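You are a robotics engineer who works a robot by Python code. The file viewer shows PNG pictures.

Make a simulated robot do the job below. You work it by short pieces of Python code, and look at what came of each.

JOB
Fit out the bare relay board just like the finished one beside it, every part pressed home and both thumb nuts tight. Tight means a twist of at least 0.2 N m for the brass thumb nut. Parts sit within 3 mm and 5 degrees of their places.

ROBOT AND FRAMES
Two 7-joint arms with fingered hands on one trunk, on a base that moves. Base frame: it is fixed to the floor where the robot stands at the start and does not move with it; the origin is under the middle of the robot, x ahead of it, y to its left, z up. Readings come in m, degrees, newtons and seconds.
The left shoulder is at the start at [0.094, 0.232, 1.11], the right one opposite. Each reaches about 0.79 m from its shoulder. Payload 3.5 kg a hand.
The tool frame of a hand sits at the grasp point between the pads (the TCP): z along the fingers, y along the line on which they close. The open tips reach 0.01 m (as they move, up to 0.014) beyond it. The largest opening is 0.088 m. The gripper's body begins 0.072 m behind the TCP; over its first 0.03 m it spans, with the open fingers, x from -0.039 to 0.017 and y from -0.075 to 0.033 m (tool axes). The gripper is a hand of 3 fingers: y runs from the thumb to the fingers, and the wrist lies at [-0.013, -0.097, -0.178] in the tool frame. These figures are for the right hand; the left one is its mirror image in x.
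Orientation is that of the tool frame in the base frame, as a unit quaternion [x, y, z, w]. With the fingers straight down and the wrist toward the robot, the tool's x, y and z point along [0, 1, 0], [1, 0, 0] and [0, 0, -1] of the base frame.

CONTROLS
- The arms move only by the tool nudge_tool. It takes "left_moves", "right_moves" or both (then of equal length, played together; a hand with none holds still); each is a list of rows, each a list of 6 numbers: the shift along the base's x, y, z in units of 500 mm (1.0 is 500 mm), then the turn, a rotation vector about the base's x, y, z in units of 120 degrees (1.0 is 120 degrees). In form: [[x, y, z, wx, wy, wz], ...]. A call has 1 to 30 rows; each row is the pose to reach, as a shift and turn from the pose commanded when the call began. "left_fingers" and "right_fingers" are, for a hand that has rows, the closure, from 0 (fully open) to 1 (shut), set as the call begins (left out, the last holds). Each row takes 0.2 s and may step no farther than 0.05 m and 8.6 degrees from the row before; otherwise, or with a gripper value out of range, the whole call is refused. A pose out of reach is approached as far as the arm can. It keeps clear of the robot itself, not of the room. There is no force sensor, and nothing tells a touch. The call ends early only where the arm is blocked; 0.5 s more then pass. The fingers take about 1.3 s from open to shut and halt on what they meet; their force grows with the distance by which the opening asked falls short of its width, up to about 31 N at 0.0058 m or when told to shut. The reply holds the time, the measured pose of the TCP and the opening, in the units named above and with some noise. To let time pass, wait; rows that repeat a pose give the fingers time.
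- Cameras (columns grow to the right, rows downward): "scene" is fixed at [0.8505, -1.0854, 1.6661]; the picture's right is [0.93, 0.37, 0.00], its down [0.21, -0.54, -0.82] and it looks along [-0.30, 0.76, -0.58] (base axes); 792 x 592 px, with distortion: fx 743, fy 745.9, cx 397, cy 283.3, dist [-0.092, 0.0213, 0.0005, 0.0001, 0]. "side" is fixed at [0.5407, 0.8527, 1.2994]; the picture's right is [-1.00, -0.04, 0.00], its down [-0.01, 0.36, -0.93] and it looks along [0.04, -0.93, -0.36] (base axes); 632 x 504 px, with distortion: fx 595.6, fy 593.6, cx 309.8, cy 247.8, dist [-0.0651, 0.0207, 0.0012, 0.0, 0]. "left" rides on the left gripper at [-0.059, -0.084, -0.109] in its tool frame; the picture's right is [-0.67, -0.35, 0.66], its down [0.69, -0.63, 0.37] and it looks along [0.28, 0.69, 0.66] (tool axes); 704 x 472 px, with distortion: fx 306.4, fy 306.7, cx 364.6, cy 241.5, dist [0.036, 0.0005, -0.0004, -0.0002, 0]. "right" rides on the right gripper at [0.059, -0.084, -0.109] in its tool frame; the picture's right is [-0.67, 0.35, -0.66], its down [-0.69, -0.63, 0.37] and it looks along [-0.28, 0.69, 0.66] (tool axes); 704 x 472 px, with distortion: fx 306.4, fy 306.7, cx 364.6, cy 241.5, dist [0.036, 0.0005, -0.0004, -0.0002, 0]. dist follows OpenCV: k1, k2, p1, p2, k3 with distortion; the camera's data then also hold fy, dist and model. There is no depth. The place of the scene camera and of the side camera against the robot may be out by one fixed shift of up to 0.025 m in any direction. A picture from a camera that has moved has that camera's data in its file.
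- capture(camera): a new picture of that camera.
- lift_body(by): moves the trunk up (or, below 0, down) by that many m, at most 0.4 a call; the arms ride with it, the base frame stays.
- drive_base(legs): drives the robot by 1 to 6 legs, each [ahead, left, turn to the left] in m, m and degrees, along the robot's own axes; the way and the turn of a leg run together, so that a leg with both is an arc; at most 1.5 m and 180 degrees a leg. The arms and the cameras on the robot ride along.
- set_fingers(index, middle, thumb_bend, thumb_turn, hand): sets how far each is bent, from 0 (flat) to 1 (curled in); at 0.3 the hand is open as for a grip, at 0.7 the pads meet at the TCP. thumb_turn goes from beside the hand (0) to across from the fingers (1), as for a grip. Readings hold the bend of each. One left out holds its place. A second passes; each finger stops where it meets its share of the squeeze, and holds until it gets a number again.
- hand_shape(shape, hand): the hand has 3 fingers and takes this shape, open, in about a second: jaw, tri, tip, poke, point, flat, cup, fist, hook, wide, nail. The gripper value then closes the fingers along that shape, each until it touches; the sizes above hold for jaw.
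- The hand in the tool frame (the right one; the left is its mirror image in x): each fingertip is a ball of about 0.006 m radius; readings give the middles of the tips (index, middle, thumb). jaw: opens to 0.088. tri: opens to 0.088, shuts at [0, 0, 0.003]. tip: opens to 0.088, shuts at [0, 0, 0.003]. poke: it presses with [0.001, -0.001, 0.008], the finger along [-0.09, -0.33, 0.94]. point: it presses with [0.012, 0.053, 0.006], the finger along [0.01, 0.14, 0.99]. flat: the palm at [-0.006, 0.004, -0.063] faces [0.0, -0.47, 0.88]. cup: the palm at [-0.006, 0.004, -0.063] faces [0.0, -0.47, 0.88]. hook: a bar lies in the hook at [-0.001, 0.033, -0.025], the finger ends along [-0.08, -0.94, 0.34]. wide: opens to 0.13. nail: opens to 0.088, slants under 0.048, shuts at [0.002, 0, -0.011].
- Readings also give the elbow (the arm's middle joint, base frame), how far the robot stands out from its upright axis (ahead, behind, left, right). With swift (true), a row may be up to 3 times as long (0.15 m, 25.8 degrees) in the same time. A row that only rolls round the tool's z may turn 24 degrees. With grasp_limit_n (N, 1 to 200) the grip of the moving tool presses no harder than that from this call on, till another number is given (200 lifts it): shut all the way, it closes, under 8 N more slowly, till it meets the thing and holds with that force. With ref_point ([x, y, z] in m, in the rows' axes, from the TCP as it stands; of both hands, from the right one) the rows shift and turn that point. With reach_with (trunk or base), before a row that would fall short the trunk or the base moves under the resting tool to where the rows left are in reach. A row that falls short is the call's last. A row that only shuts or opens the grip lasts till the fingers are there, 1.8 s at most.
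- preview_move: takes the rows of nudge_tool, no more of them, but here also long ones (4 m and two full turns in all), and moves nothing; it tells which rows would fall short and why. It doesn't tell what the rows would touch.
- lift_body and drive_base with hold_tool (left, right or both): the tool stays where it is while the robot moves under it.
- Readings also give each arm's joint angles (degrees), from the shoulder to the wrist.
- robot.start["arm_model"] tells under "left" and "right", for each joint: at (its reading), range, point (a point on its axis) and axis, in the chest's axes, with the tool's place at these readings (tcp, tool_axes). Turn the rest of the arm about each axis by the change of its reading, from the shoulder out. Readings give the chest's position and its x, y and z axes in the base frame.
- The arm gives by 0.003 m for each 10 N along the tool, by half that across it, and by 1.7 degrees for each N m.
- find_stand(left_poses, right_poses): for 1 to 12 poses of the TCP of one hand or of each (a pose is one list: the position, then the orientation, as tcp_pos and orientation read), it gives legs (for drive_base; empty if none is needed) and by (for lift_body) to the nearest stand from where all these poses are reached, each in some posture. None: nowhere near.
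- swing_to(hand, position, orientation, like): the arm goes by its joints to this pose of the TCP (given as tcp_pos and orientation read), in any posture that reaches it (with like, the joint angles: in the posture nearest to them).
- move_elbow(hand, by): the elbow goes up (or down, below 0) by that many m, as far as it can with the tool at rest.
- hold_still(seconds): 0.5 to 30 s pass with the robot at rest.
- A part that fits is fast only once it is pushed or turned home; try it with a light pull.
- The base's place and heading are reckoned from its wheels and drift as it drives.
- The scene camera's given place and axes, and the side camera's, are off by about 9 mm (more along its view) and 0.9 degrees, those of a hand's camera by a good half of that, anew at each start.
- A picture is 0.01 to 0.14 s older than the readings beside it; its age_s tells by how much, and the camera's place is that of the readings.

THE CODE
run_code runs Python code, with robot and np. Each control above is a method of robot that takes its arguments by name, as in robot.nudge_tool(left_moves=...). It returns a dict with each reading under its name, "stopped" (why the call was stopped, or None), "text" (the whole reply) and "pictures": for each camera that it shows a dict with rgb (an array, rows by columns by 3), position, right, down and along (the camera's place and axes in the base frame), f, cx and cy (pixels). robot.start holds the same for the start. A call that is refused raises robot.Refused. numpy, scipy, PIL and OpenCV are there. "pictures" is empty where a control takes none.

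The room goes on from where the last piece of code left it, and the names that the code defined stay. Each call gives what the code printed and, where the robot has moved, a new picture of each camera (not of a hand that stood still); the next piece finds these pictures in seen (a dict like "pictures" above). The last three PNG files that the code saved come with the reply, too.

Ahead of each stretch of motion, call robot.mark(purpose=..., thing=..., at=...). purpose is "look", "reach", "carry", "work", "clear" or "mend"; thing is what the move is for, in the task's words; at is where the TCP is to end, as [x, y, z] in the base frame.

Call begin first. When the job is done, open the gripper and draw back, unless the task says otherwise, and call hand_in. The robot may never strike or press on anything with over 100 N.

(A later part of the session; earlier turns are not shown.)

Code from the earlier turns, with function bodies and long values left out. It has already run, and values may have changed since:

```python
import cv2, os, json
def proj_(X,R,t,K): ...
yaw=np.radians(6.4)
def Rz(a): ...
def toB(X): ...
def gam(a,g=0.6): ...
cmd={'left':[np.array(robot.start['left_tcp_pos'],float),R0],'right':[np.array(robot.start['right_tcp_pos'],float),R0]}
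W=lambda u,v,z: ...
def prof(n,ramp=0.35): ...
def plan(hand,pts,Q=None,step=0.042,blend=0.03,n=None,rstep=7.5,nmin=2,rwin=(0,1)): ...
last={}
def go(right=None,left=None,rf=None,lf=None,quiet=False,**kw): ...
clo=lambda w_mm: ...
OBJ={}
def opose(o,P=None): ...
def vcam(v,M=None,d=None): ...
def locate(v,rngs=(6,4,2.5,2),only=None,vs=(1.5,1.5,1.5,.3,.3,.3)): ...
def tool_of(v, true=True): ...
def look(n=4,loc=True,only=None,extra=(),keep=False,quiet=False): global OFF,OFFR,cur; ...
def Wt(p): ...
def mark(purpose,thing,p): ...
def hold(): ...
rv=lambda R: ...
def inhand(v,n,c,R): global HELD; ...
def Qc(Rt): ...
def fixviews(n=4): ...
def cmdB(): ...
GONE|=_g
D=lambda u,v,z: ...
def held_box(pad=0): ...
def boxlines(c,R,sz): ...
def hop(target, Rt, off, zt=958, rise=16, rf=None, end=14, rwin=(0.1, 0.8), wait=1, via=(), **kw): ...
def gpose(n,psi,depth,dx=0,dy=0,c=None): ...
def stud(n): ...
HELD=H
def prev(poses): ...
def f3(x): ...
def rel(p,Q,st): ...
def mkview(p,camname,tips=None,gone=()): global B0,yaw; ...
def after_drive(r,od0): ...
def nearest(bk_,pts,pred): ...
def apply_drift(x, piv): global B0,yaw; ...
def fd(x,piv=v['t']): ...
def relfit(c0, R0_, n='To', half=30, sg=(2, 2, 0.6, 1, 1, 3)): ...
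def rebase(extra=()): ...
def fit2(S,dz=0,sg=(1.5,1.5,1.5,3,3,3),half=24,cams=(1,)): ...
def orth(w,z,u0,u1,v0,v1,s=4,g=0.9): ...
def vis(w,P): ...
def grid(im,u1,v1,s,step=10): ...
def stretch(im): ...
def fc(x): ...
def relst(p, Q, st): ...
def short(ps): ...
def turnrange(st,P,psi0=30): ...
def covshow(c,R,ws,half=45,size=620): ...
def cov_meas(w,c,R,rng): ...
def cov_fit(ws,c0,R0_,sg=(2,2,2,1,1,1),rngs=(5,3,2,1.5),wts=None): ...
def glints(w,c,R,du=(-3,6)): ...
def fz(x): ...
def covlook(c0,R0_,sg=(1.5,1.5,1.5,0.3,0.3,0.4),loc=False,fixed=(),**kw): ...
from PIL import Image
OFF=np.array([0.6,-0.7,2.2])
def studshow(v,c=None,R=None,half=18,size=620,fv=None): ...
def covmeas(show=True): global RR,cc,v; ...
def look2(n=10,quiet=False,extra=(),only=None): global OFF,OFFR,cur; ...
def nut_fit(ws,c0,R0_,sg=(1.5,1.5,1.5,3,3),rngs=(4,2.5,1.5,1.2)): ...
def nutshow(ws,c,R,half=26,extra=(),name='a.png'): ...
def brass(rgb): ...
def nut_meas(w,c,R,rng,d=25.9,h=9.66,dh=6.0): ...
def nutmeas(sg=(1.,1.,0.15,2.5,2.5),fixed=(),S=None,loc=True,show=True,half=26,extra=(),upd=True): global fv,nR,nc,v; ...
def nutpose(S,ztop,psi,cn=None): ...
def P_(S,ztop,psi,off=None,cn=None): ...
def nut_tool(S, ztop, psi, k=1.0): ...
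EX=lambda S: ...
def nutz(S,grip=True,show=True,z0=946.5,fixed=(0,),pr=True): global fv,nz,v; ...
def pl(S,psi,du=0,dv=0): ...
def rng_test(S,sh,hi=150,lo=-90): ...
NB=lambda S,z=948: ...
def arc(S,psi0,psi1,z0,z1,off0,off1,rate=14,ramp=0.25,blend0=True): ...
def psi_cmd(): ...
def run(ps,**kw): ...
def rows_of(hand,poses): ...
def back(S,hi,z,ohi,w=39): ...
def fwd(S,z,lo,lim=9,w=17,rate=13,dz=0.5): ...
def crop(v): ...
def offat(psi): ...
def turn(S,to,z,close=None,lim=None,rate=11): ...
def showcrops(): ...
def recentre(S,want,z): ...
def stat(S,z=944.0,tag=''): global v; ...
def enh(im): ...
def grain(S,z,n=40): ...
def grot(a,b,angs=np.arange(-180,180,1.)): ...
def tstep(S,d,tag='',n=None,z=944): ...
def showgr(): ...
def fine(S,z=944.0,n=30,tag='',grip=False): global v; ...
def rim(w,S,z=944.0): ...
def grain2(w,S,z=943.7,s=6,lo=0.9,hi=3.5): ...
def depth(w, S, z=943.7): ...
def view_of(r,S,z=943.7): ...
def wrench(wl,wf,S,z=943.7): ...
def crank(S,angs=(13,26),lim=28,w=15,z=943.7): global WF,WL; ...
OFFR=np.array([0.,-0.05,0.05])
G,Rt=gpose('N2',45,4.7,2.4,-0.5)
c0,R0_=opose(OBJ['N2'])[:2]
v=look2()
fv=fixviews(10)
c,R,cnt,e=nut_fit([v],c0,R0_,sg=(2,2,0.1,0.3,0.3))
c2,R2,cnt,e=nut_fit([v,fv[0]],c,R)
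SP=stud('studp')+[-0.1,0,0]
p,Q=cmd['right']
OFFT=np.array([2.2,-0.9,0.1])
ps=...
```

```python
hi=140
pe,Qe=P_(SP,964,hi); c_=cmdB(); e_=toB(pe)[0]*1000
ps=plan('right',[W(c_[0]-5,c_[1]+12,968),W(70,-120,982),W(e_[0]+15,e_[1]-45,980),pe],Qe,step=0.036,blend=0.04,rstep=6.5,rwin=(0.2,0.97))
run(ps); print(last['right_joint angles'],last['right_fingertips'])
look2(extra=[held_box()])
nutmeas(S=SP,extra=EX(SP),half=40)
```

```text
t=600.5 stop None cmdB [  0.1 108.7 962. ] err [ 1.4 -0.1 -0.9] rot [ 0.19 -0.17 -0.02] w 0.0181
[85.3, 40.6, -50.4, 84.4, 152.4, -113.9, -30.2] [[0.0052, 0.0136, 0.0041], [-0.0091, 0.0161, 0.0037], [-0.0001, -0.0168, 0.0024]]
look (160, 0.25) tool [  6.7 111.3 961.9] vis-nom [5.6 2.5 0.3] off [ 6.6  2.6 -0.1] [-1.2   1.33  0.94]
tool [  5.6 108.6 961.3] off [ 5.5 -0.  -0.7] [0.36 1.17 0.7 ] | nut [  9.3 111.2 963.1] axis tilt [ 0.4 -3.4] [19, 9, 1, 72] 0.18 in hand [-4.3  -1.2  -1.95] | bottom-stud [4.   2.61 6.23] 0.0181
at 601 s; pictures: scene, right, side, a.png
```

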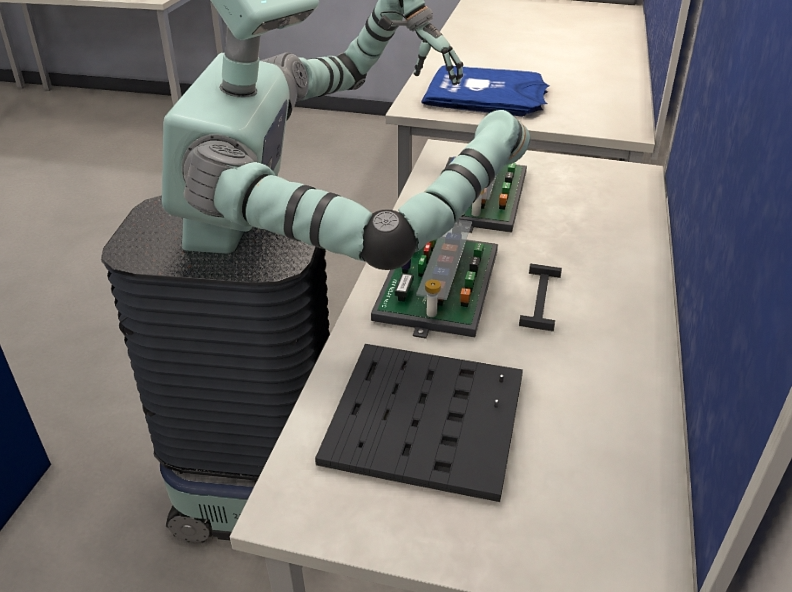

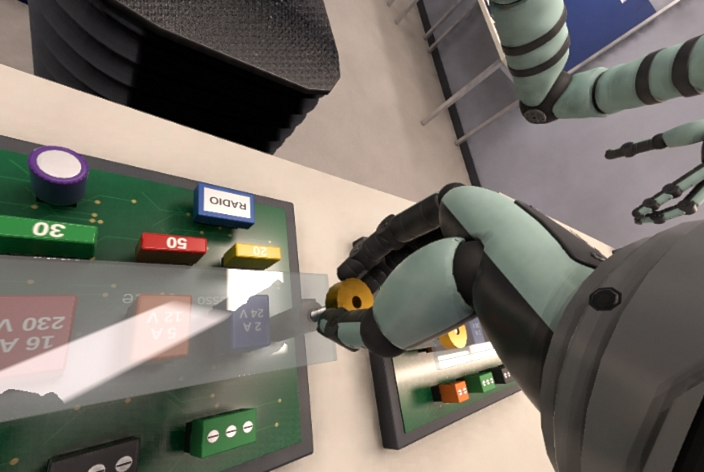

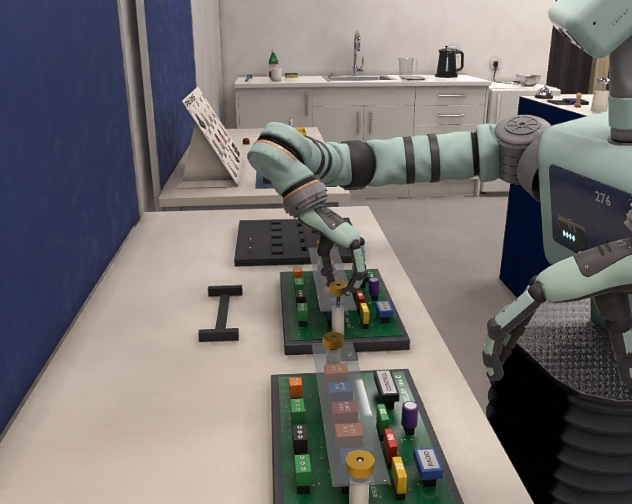

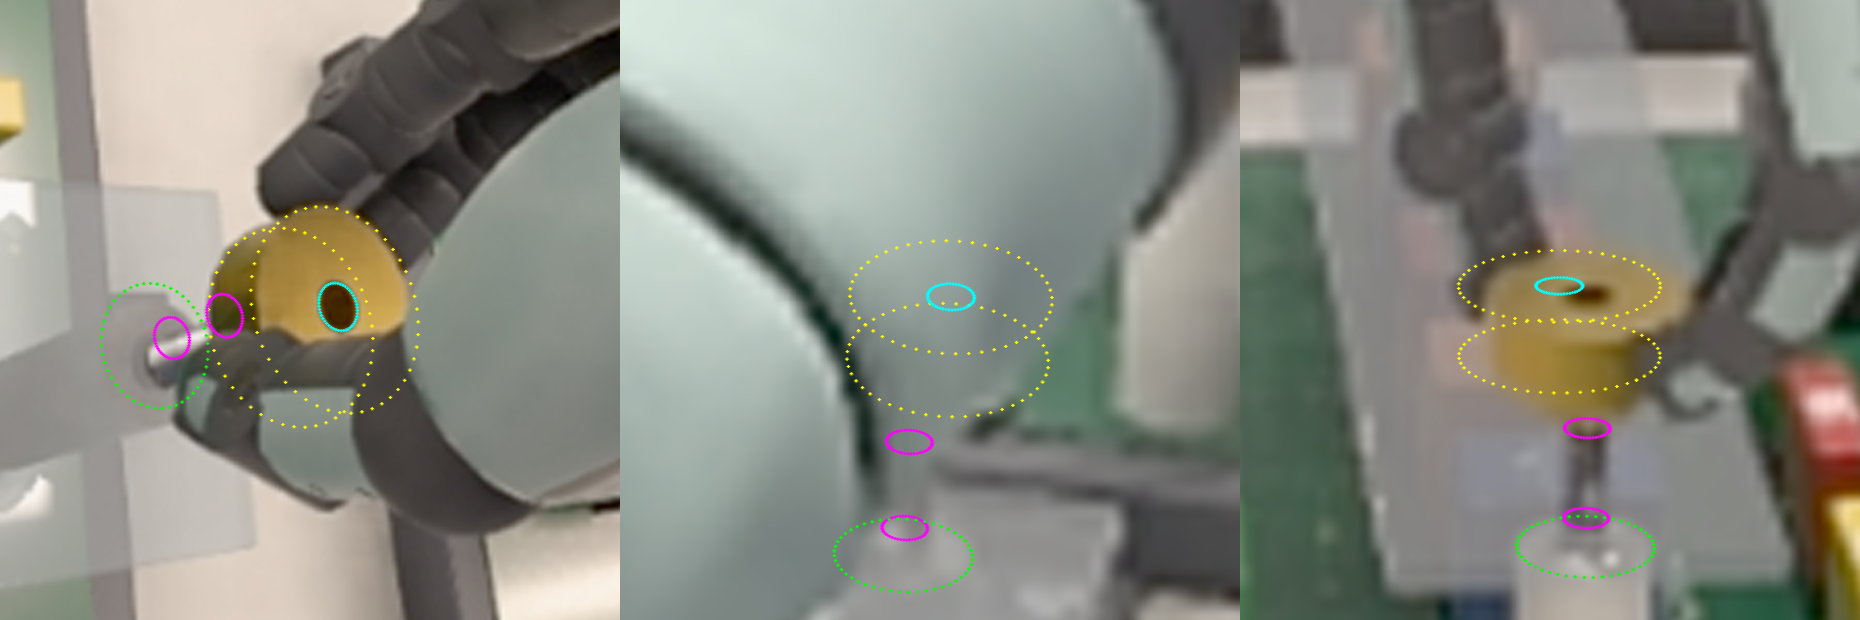

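```python
print([k for k in OBJ if k not in GONE])
def showmodel(w,keys,name='b.png'):
    im=cv2.resize(gam(w['rgb'],0.75),None,fx=2.6,fy=2.6,interpolation=cv2.INTER_CUBIC); cm=vcam(w)
    for k in keys:
        c_,R_,s_=opose(OBJ[k])
        if OBJ[k]['kind']=='cyl':
            a_=np.linspace(0,2*np.pi,40); segs=[c_+np.c_[np.cos(a_),np.sin(a_),0*a_]*s_[0]/2]
        else: segs=[np.linspace(a_,b_,8) for a_,b_ in boxlines(c_,R_,s_)]
        for P in segs:
            if ((P-cm[1])@cm[0][2]).min()<30: continue
            uv=proj_(P,*cm)*2.6+0.8
            if np.abs(uv).max()<4000: cv2.polylines(im,[(uv*16).astype(np.int32)],False,(255,255,0),1,cv2.LINE_AA,4)
    Image.fromarray(im).save(name)
for rn,vs_ in (((3,2,1.5),(.6,.6,.6,.12,.12,.12)),((2,1.5),(.6,.6,.6,.12,.12,.12))):
    v=look(10,loc=False,quiet=True,extra=[held_box()]); st=locate(v,rngs=rn,only=None,vs=vs_); t,Rt=tool_of(v); tn,Rn=tool_of(v,False); print(st,t.round(2),(t-tn).round(2),rv(Rt@Rn.T).round(2))
showmodel(v,[k for k in OBJ if k not in GONE and k.endswith('@')]+['studp']+[k for k in OBJ if k in('pcb','board','plate','base')])
```

```text
['sR0', 'sR1', 'sR2', 'sR3', 'sR4', 'sT0', 'sT1', 'sT2', 'sT3', 'sF0', 'sF1', 'sF2', 'sCTL', 'sCAP', 'sRAD', 'frame', 'tray', 'studm', 'studp', 'pcb', 'CTL@', 'RAD@', 'F30@', 'F50@', 'F20@', 'CAP@', 'SP1@', 'SP2@', 'Ro1@', 'Ro2@', 'Rb1@', 'Rb2@', 'Rr@', 'Tg1@', 'Tk@', 'Tg2@', 'To@']
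(155, 0.19) [  2.21 108.38 961.87] [ 1.08 -0.38  0.28] [-0.    0.03  0.02]
(157, 0.17) [  2.16 108.36 961.88] [ 1.04 -0.39  0.28] [0.   0.03 0.03]
at 601 s; pictures: b.png
```

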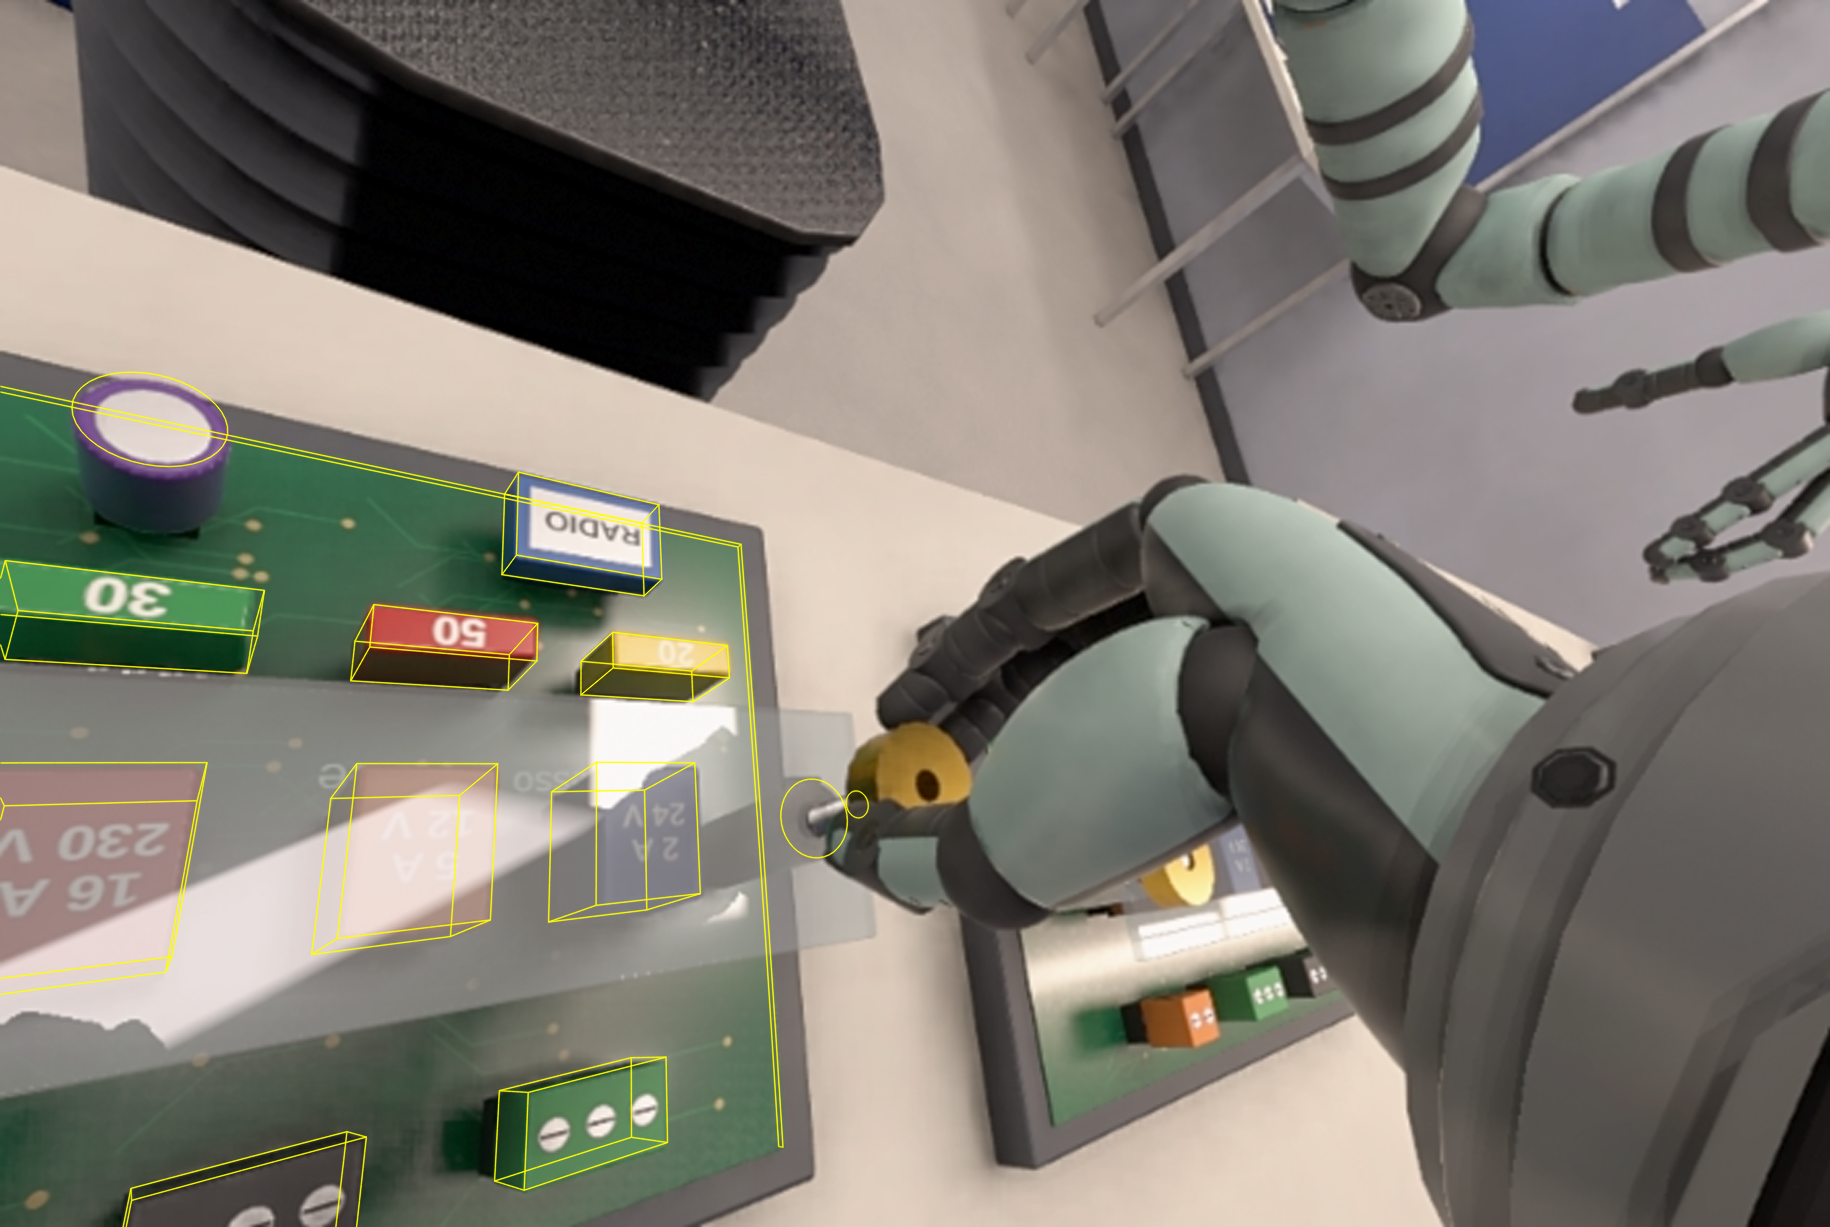

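```python
import copy
def best_locate(v):
    d0=copy.deepcopy(v['d']); res=[]
    for rn,vs_ in (((3,2,1.5),(.6,.6,.6,.12,.12,.12)),((4,3,2,1.5),(.7,.7,.7,.08,.08,.08)),((6,4,3,2,1.5),(.9,.9,.9,.15,.15,.15))):
        v['d']=copy.deepcopy(d0); st=locate(v,rngs=rn,only=None,vs=vs_); t,Rt=tool_of(v); tn,Rn=tool_of(v,False)
        pen=max(0,np.abs(rv(Rt@Rn.T)).max()-0.35)*3+max(0,np.linalg.norm(t-tn)-3.2)*0.5
        res.append((np.log(max(st[0],1))-np.log(st[1]+0.1)-pen,st,copy.deepcopy(v['d'])))
    res.sort(key=lambda x:-x[0]); v['d']=res[0][2]; return res[0][1]
def look2(n=10,quiet=False,extra=(),only=None):
    global OFF,OFFR,cur
    v=look(n,loc=False,quiet=True,extra=extra); st=best_locate(v)
    t,Rt=tool_of(v); tn,_=tool_of(v,False); v['t']=t; v['Rt']=Rt; v['st']=st
    OFF=t-cmdB(); OFFR=rv(Rt@(Rz(yaw).T@cmd['right'][1].as_matrix()).T); v['off']=OFF.copy(); v['offr']=OFFR.copy(); cur=v
    if not quiet: print('look',st,'tool',t.round(1),'vis-nom',(t-tn).round(1),'off',OFF.round(1),OFFR.round(2))
    return v
def view_of(r,S,z=943.7):
    p_=dict(r['pictures']['right']); p_['r']={k:x for k,x in r.items() if k!='pictures'}; p_['f32']=p_['rgb'].astype(np.float32)
    w=mkview(p_,'right',r['right_fingertips'],GONE); w['extra']=NB(S,z); w['tips']=np.array(r['right_fingertips'])*1000
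    st=best_locate(w); w['t'],w['Rt']=tool_of(w); w['age']=p_.get('age_s'); w['st']=st; return w
look2(extra=[held_box()])
nutmeas(S=SP,extra=EX(SP),half=30,sg=(1,1,0.6,4,4),show=False)
nutmeas(S=SP,extra=EX(SP),half=30,sg=(1,1,0.8,4,4),fixed=(1,))
```

```text
look (156, 0.18) tool [  2.2 108.4 961.9] vis-nom [ 1.  -0.4  0.3] off [ 2.1 -0.3 -0.1] [ 0.31 -0.29 -0.01]
tool [  2.2 108.4 961.9] off [ 2.1 -0.3 -0.1] [ 0.31 -0.28 -0.  ] | nut [  6.2 110.8 964. ] axis tilt [-1.5 -3. ] [19, 8, 1, 72] 0.18 in hand [-4.45 -1.57 -2.05] | bottom-stud [1.43 2.07 7.04] 0.0181
tool [  2.2 108.4 961.9] off [ 2.1 -0.3 -0.1] [ 0.31 -0.27 -0.  ] | nut [  5.9 112.4 962.1] axis tilt [1.5 0.6] [21, 10, 5, 72, 43, 72] 0.09 in hand [-5.46 -0.2  -0.18] | bottom-stud [0.29 2.82 5.15] 0.0181
at 601 s; pictures: a.png
```

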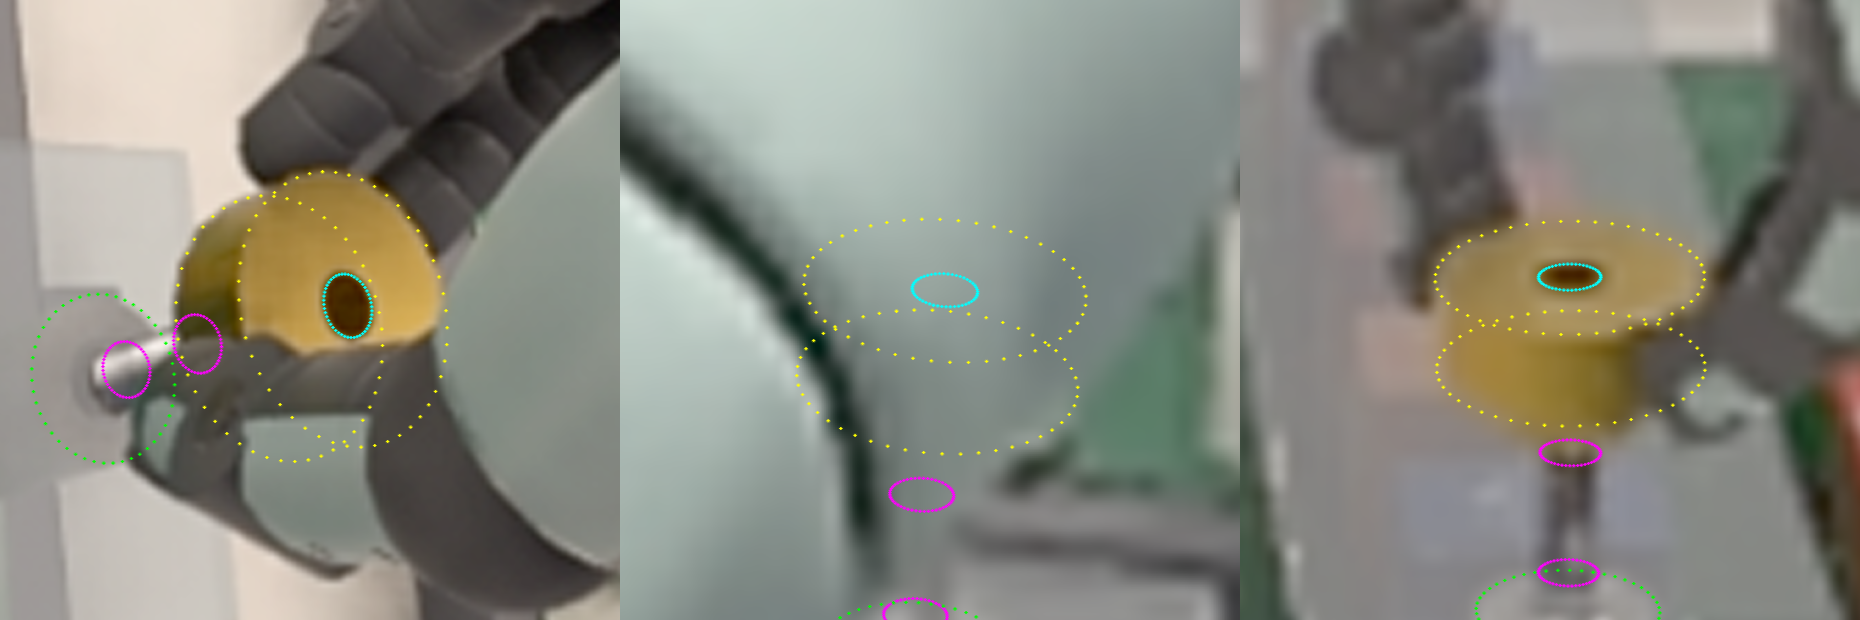

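```python
p,Q=cmd['right']; d_=np.array([-0.7,-3.0,-4.0])
go(right=[(p+D(*(d_*[0.5,0.5,0.3])),Q),(p+D(*(d_*[0.95,0.95,0.8])),Q),(p+D(*d_),Q)]); print(last['right_fingertips'])
nutmeas(S=SP,extra=EX(SP),half=30,sg=(1,1,0.8,3,3),fixed=(1,))
```

```text
t=601.5 stop None cmdB [ -0.6 105.7 958. ] err [ 0.7  0.8 -0.1] rot [ 0.19 -0.17 -0.02] w 0.0181
[[0.0052, 0.0136, 0.0041], [-0.0091, 0.0161, 0.0037], [-0.0001, -0.0168, 0.0024]]
tool [  1.7 105.8 958.1] off [2.3 0.1 0.1] [ 0.3  -0.25  0.03] | nut [  5.4 109.8 958.3] axis tilt [ 0.5 -0.1] [21, 10, 5, 72, 43, 72] 0.12 in hand [-5.45 -0.21 -0.22] | bottom-stud [0.04 0.37 1.38] 0.0181
at 601 s; pictures: scene, right, side, a.png
```

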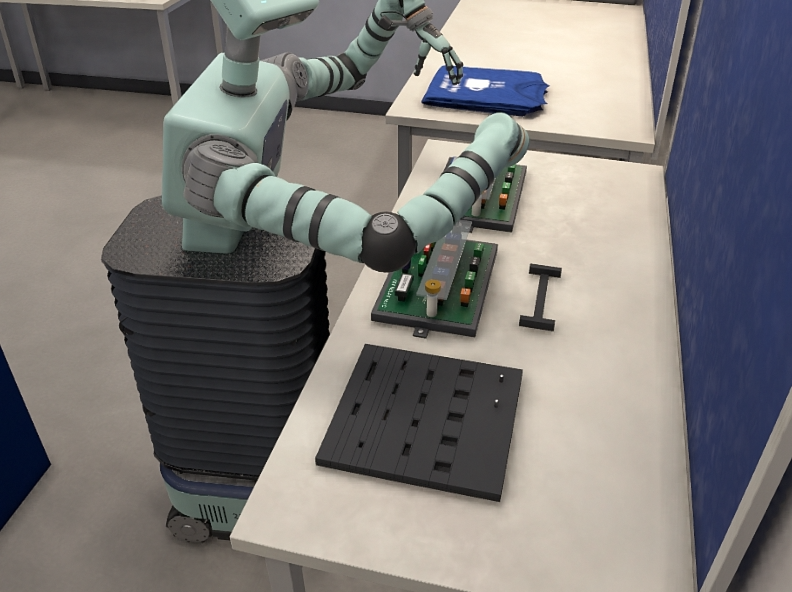

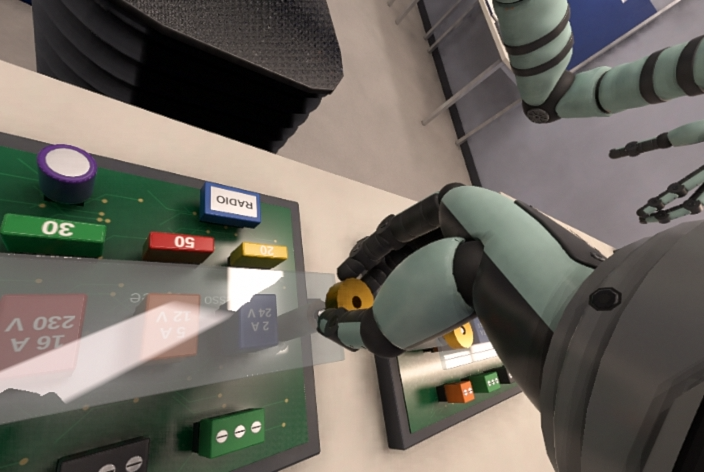

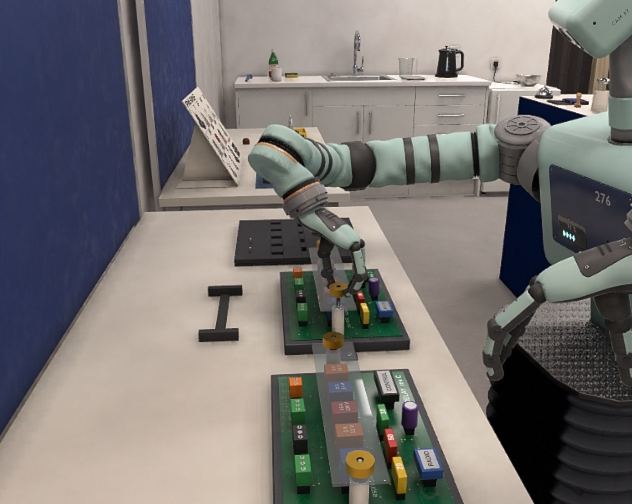

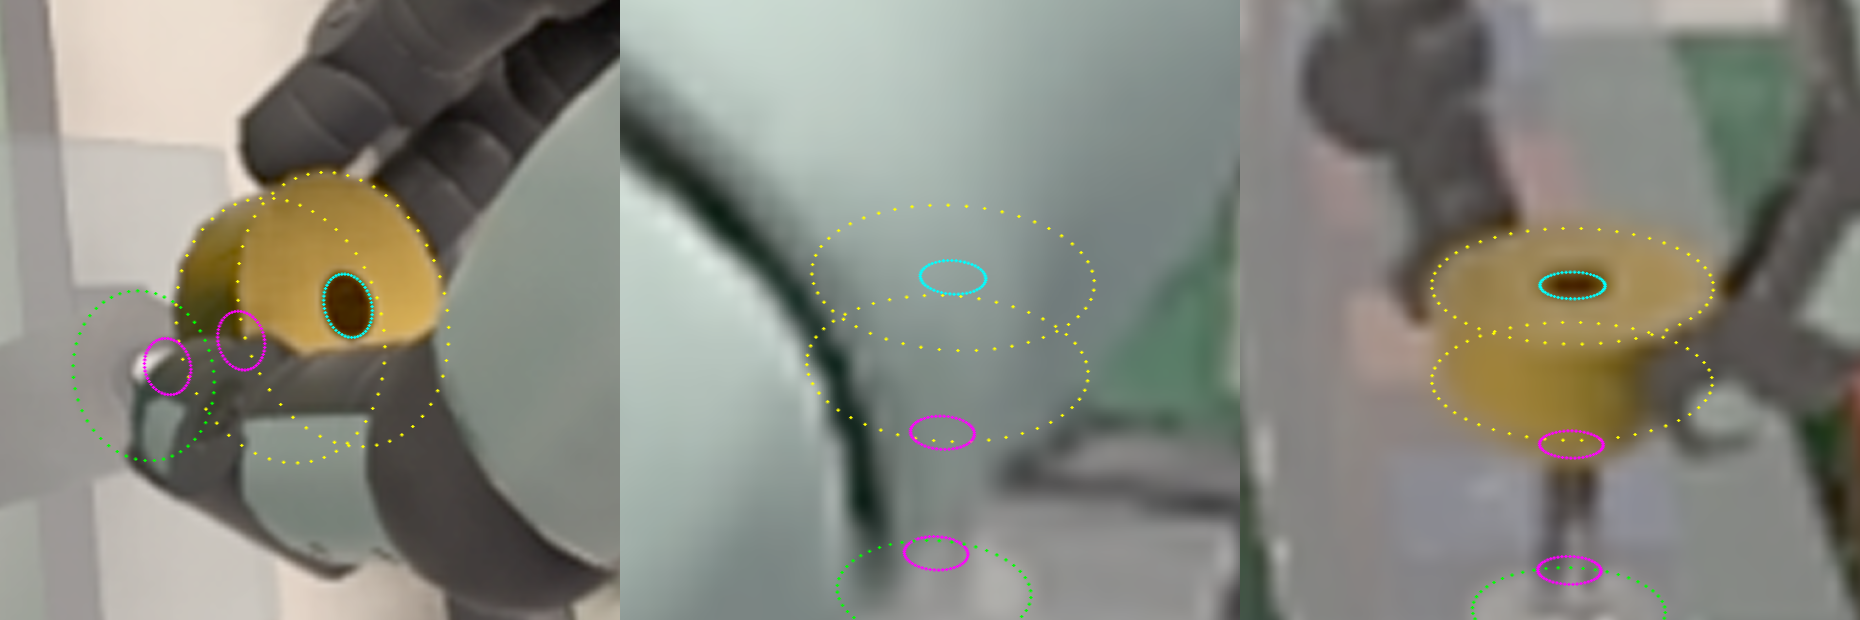

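```python
p,Q=cmd['right']
go(right=[(p+D(0,-0.3,-z),Q) for z in(1,3,5)])
nutmeas(S=SP,extra=EX(SP),half=30,sg=(1,1,1.5,3,3),fixed=(1,),upd=False); print(last['right_fingertips'])
if nc[2]<954.3 and np.degrees(np.hypot(*nR[:2,2]))<5:
    p,Q=cmd['right']; dd=nc[2]-946.6; e_=(SP-nc)*[0.5,0.5,0]
    go(right=[(p+D(*(e_*f+[0,0,-dd*f])),Q) for f in prof(4)])
    nutmeas(S=SP,extra=EX(SP),half=30,sg=(1,1,1.5,3,3),fixed=(1,),upd=False); print(last['right_fingertips'])
```

```text
t=602.5 stop None cmdB [ -0.6 105.4 953. ] err [ 0.4 -1.  -0.3] rot [ 0.19 -0.17 -0.02] w 0.0181
tool [  1.  105.2 953.4] off [ 1.6 -0.2  0.4] [ 0.3  -0.27 -0.  ] | nut [  4.7 109.2 953.9] axis tilt [-1.8 -2.8] [21, 9, 3, 72, 43, 72] 0.12 in hand [-5.5  -0.23 -0.46] | bottom-stud [-0.05  0.49 -3.01] 0.0181
[[0.0052, 0.0136, 0.0041], [-0.0091, 0.0161, 0.0037], [-0.0001, -0.0168, 0.0024]]
t=603.8 stop None cmdB [ -0.3 105.5 945.7] err [0.1 1.2 0.3] rot [ 0.19 -0.17 -0.02] w 0.0186
tool [  1.1 105.5 946.9] off [ 1.5 -0.   1.2] [ 0.36 -0.24  0.01] | nut [  5.3 109.9 947.6] axis tilt [ 0.3 -1.8] [20, 9, 7, 72, 43, 72] 0.12 in hand [-6.09 -0.29 -0.68] | bottom-stud [-0.03  0.94 -9.31] 0.0186
[[0.0049, 0.0132, 0.0027], [-0.0091, 0.0161, 0.0037], [-0.0001, -0.0168, 0.0024]]
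at 604 s; pictures: scene, right, side, a.png
```

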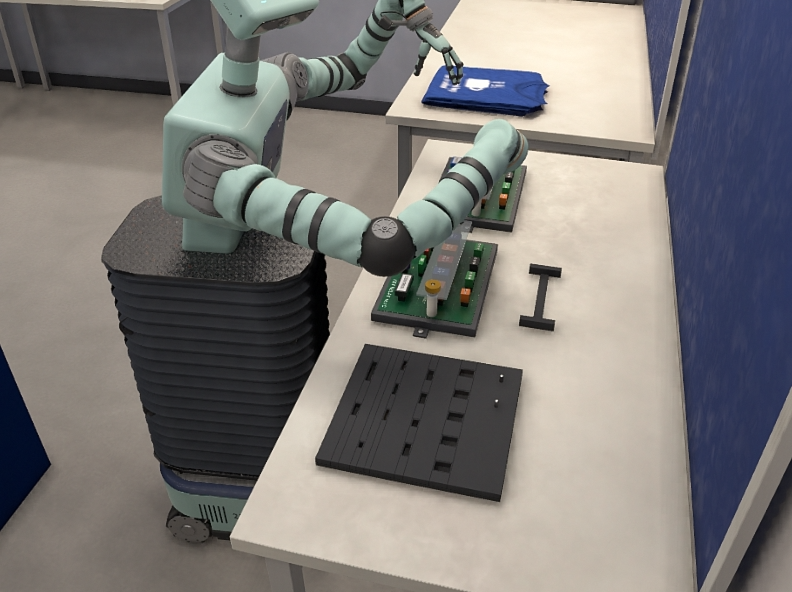

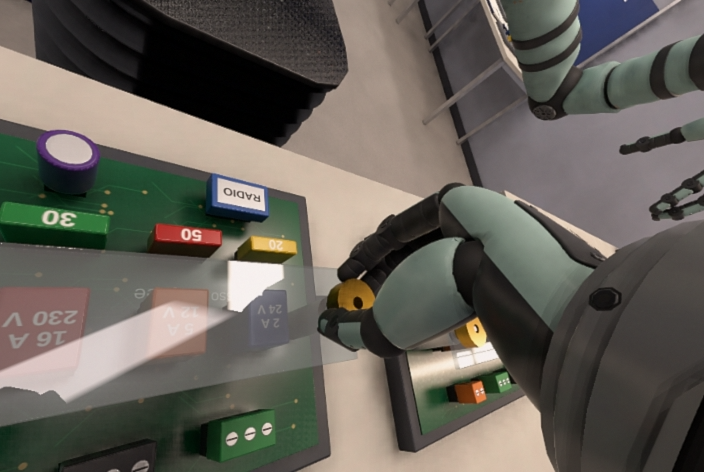

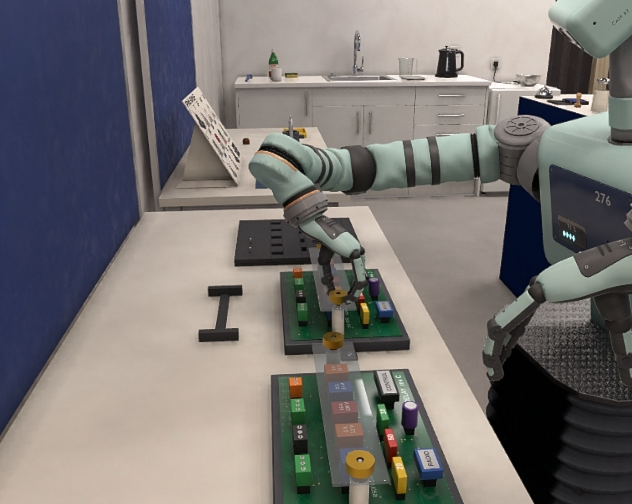

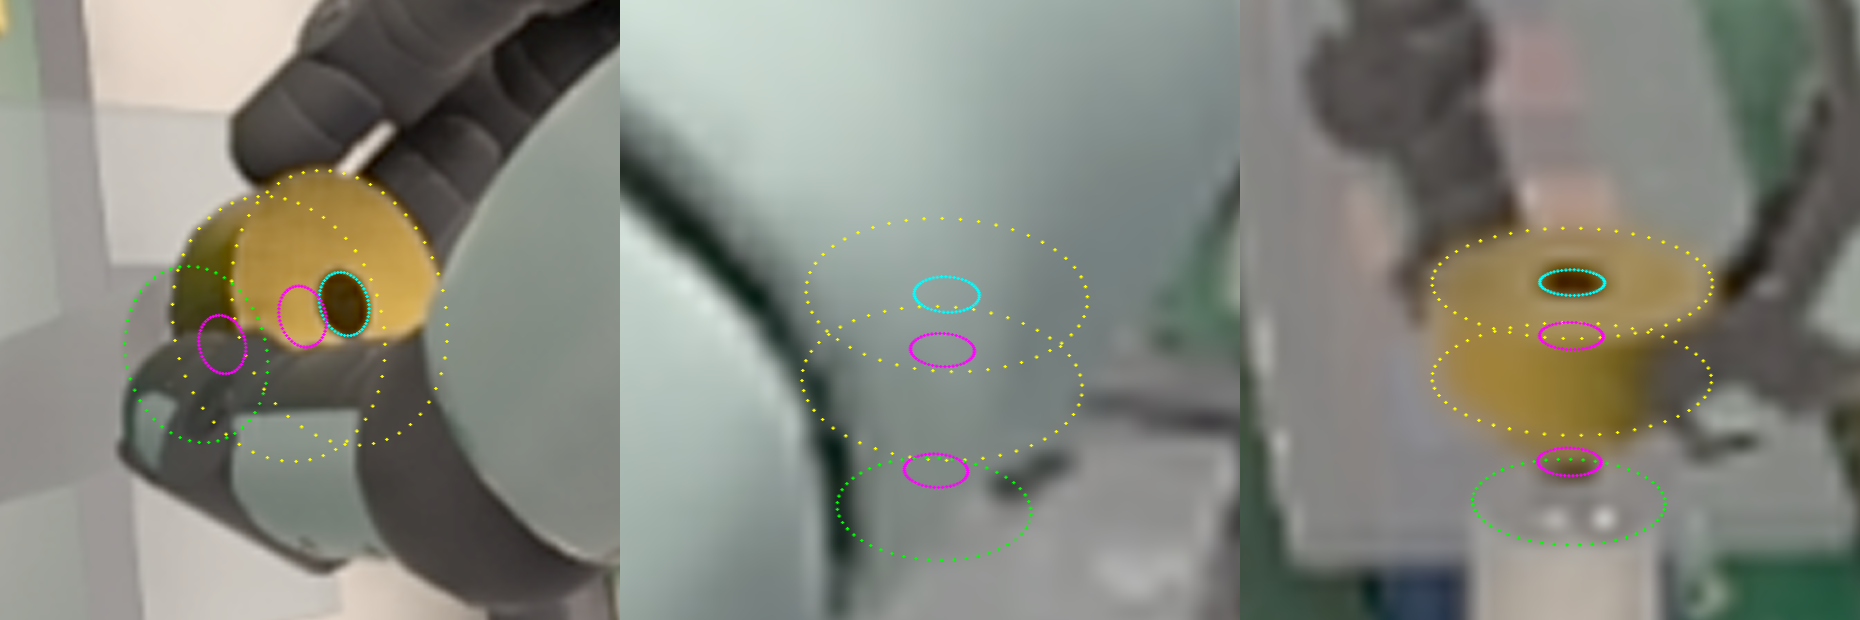

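```python
mark('work','brass thumb nut',v['t'])
CN=np.array([-3.8,-0.2,-1.0]); OHI=np.array([1.6,-0.1,0.2]); OLO=np.array([2.2,-0.5,0.3])
for lo in (-75,-70,-65,-60,-50):
    ps=arc(SP,140,lo,946.9,946.5,OHI,OLO,rate=12); tx=prev(ps); print(lo,len(ps),tx[:120].replace('\n','|'))
    if tx.startswith('every'): break
LO=lo+8; print(LO)
run(arc(SP,140,LO,946.9,946.5,OHI,OLO,rate=12)); print(last['right_joint angles'])
nutz(SP,z0=947.3,fixed=(1,))
```

```text
-75 22 every row is in reach|right fingertips at the last pose, as now bent (base frame): [[0.552, 0.071, 0.942], [0.54, 0.064,
-67
t=608.6 stop None cmdB [  6.6 111.3 945.2] err [ 1.7 -0.1 -0.4] rot [-0.11 -0.02 -0.15] w 0.0186
[146.5, 17.8, -130.6, 91.6, 151.9, -90.3, 173.1]
psi -67.16 tool [  9.7 110.5 945.5] off [ 3.1 -0.8  0.3] [-0.2   0.14 -0.16] | z 946.91 [21, 10, 7, 72] | free [  5.3 110.4 947.9] [0.9 1.8] | in hand [-4.6 -0.8 -1.4] 0.0186 [[5.5, 12.2, 3.0], [-9.1, 15.5, 3.2], [0.4, -16.8, 1.5]]
at 609 s; pictures: scene, right, side, a.png
```

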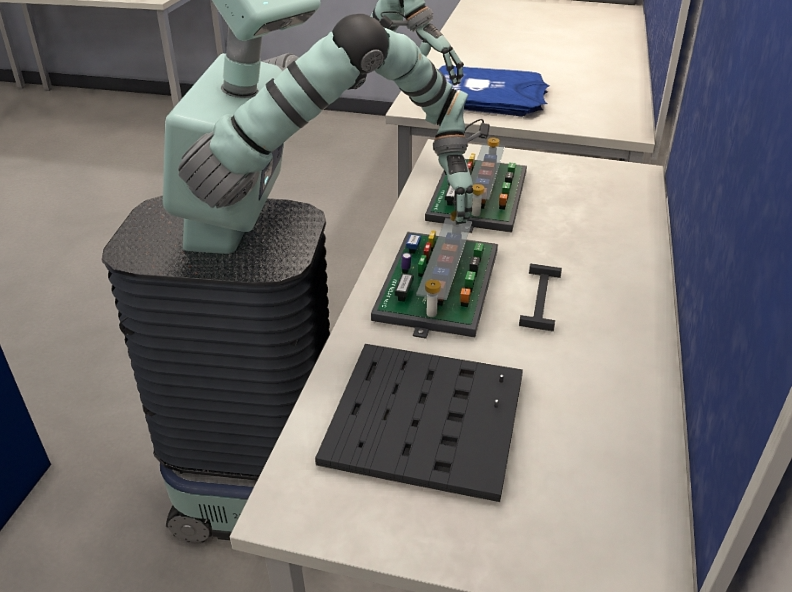

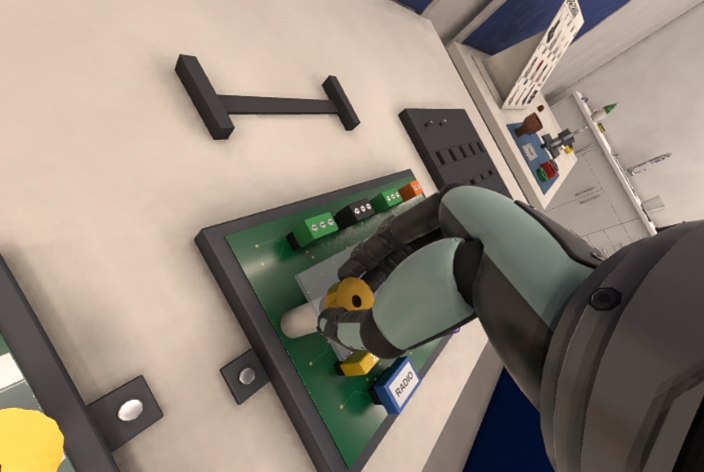

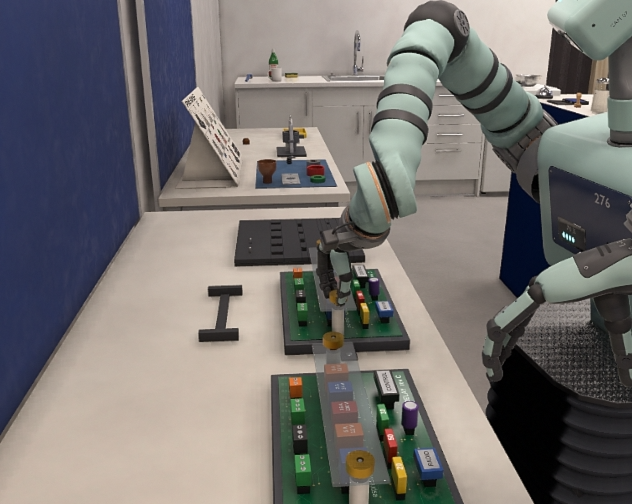

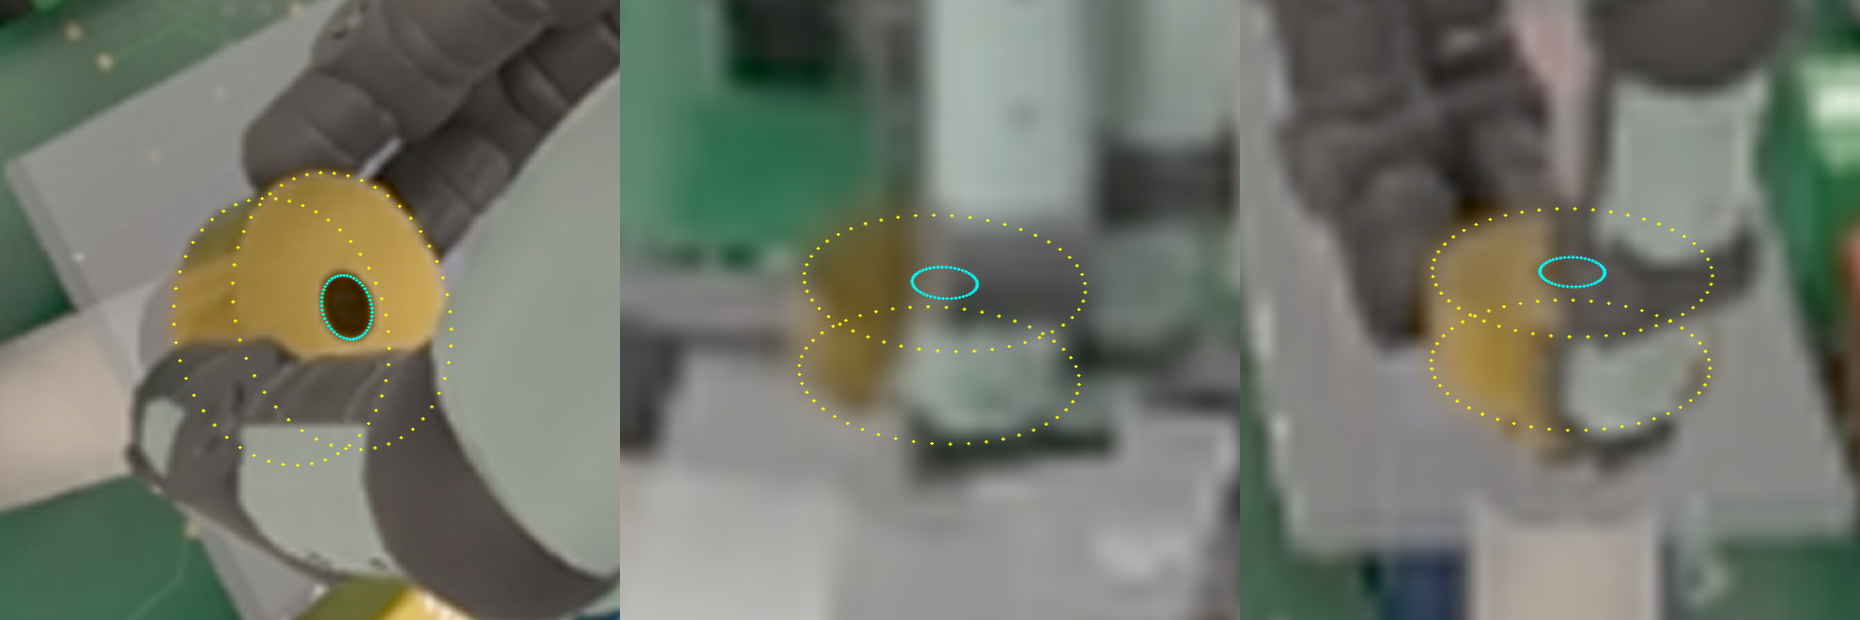

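```python
CN=np.array([-1.8,0.0,-1.7]); OLO=np.array([2.8,-0.7,0.3]); OHI=np.array([2.0,-0.2,0.2]); HI=143; LO=-65; zn=947.3; TOT=207
back(SP,HI,zn,OHI); nutz(SP,grip=False,z0=zn,fixed=(1,),show=False); print('   ',last['time_s'],last['right_joint angles'],v['st']); dO=OFF-OHI; OHI=OHI+0.8*dO; OLO=OLO+0.3*dO
def cycle(S):
    global zn,OHI,OLO,TOT
    fwd(S,zn,LO,dz=0.58); zn-=0.58; TOT+=HI-LO; nutz(S,z0=zn,show=False,fixed=(1,)); print('   ',last['time_s'],last['right_joint angles'],v['st']); dO=np.clip(OFF-OLO,-1.5,1.5); OLO=OLO+0.5*dO; OHI=OHI+0.2*dO
    back(S,HI,zn,OHI); nutz(S,grip=False,z0=zn,fixed=(1,)); print('   ',last['time_s'],last['right_joint angles'],v['st'],'total',TOT,'expected %.2f'%zn); dO=np.clip(OFF-OHI,-1.5,1.5); OHI=OHI+0.7*dO; OLO=OLO+0.2*dO
for k in range(2): cycle(SP)
```

```text
psi 143.14 tool [  4.2 108.1 945.7] off [ 2.1 -0.1  0.3] [0.14 0.09 0.14] | z 945.76 [37, 27, 25, 63] | free [  5.5 110.  947. ] [-0.2 -0.7] | in hand [-2.9  0.9 -0. ] 0.0401 [[5.3, 26.2, 2.8], [-8.0, 25.9, 2.8], [0.5, -27.4, 1.7]]
    612.9 [97.4, 45.9, -73.1, 83.1, 160.1, -98.7, -49.2] (136, 0.12)
psi -65.12 tool [  5.9 110.4 945.2] off [ 1.9 -0.5  0.6] [-0.06  0.07 -0.12] | z 946.32 [29, 10, 7, 72] | free [  5.2 109.5 946.3] [-0.   1.4] | in hand [-1.   0.5 -1.1] 0.0219 [[6.2, 14.9, 2.9], [-8.7, 15.6, 2.8], [1.3, -15.8, 1.5]]
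    618.3 [145.9, 18.9, -128.9, 93.2, 149.3, -90.4, 173.8] (209, 0.11)
psi 143.21 tool [  3.9 108.1 945.4] off [ 1.7 -0.   0.8] [ 0.17 -0.29  0.21] | z 945.25 [33, 20, 23, 56] | free [  5.5 109.9 946.5] [-0.6 -0.7] | in hand [-3.1  0.7  0.2] 0.0388 [[5.5, 24.6, 2.6], [-9.3, 25.2, 2.8], [-0.4, -25.5, 2.0]]
    622.8 [99.1, 46.4, -76.1, 83.3, 160.9, -96.5, -51.3] (139, 0.13) total 415 expected 946.72
psi -65.11 tool [  6.6 109.8 944.5] off [ 2.1 -1.   0.6] [-0.01  0.1  -0.11] | z 945.81 [27, 9, 6, 72] | free [  5.1 109.8 946.1] [0.  1.2] | in hand [-1.4 -0.3 -1.4] 0.0185 [[5.8, 13.6, 4.0], [-8.4, 14.8, 3.4], [0.0, -16.6, 1.8]]
    628.2 [146.1, 18.5, -129.7, 93.0, 149.5, -89.5, 172.9] (211, 0.1)
psi 143.05 tool [  4.1 107.1 944.3] off [ 1.7 -1.   0.5] [ 0.15 -0.27  0.05] | z 946.66 [25, 16, 23, 56] | free [  5.5 110.  946. ] [-0.7 -1.4] | in hand [-2.8  0.2 -2.4] 0.0386 [[5.0, 25.0, 3.4], [-9.7, 25.1, 3.4], [-0.5, -26.1, 3.7]]
    632.7 [98.4, 46.4, -75.5, 83.3, 160.4, -96.6, -51.1] (136, 0.13) total 623 expected 946.14
at 633 s; pictures: scene, right, side, a.png
```

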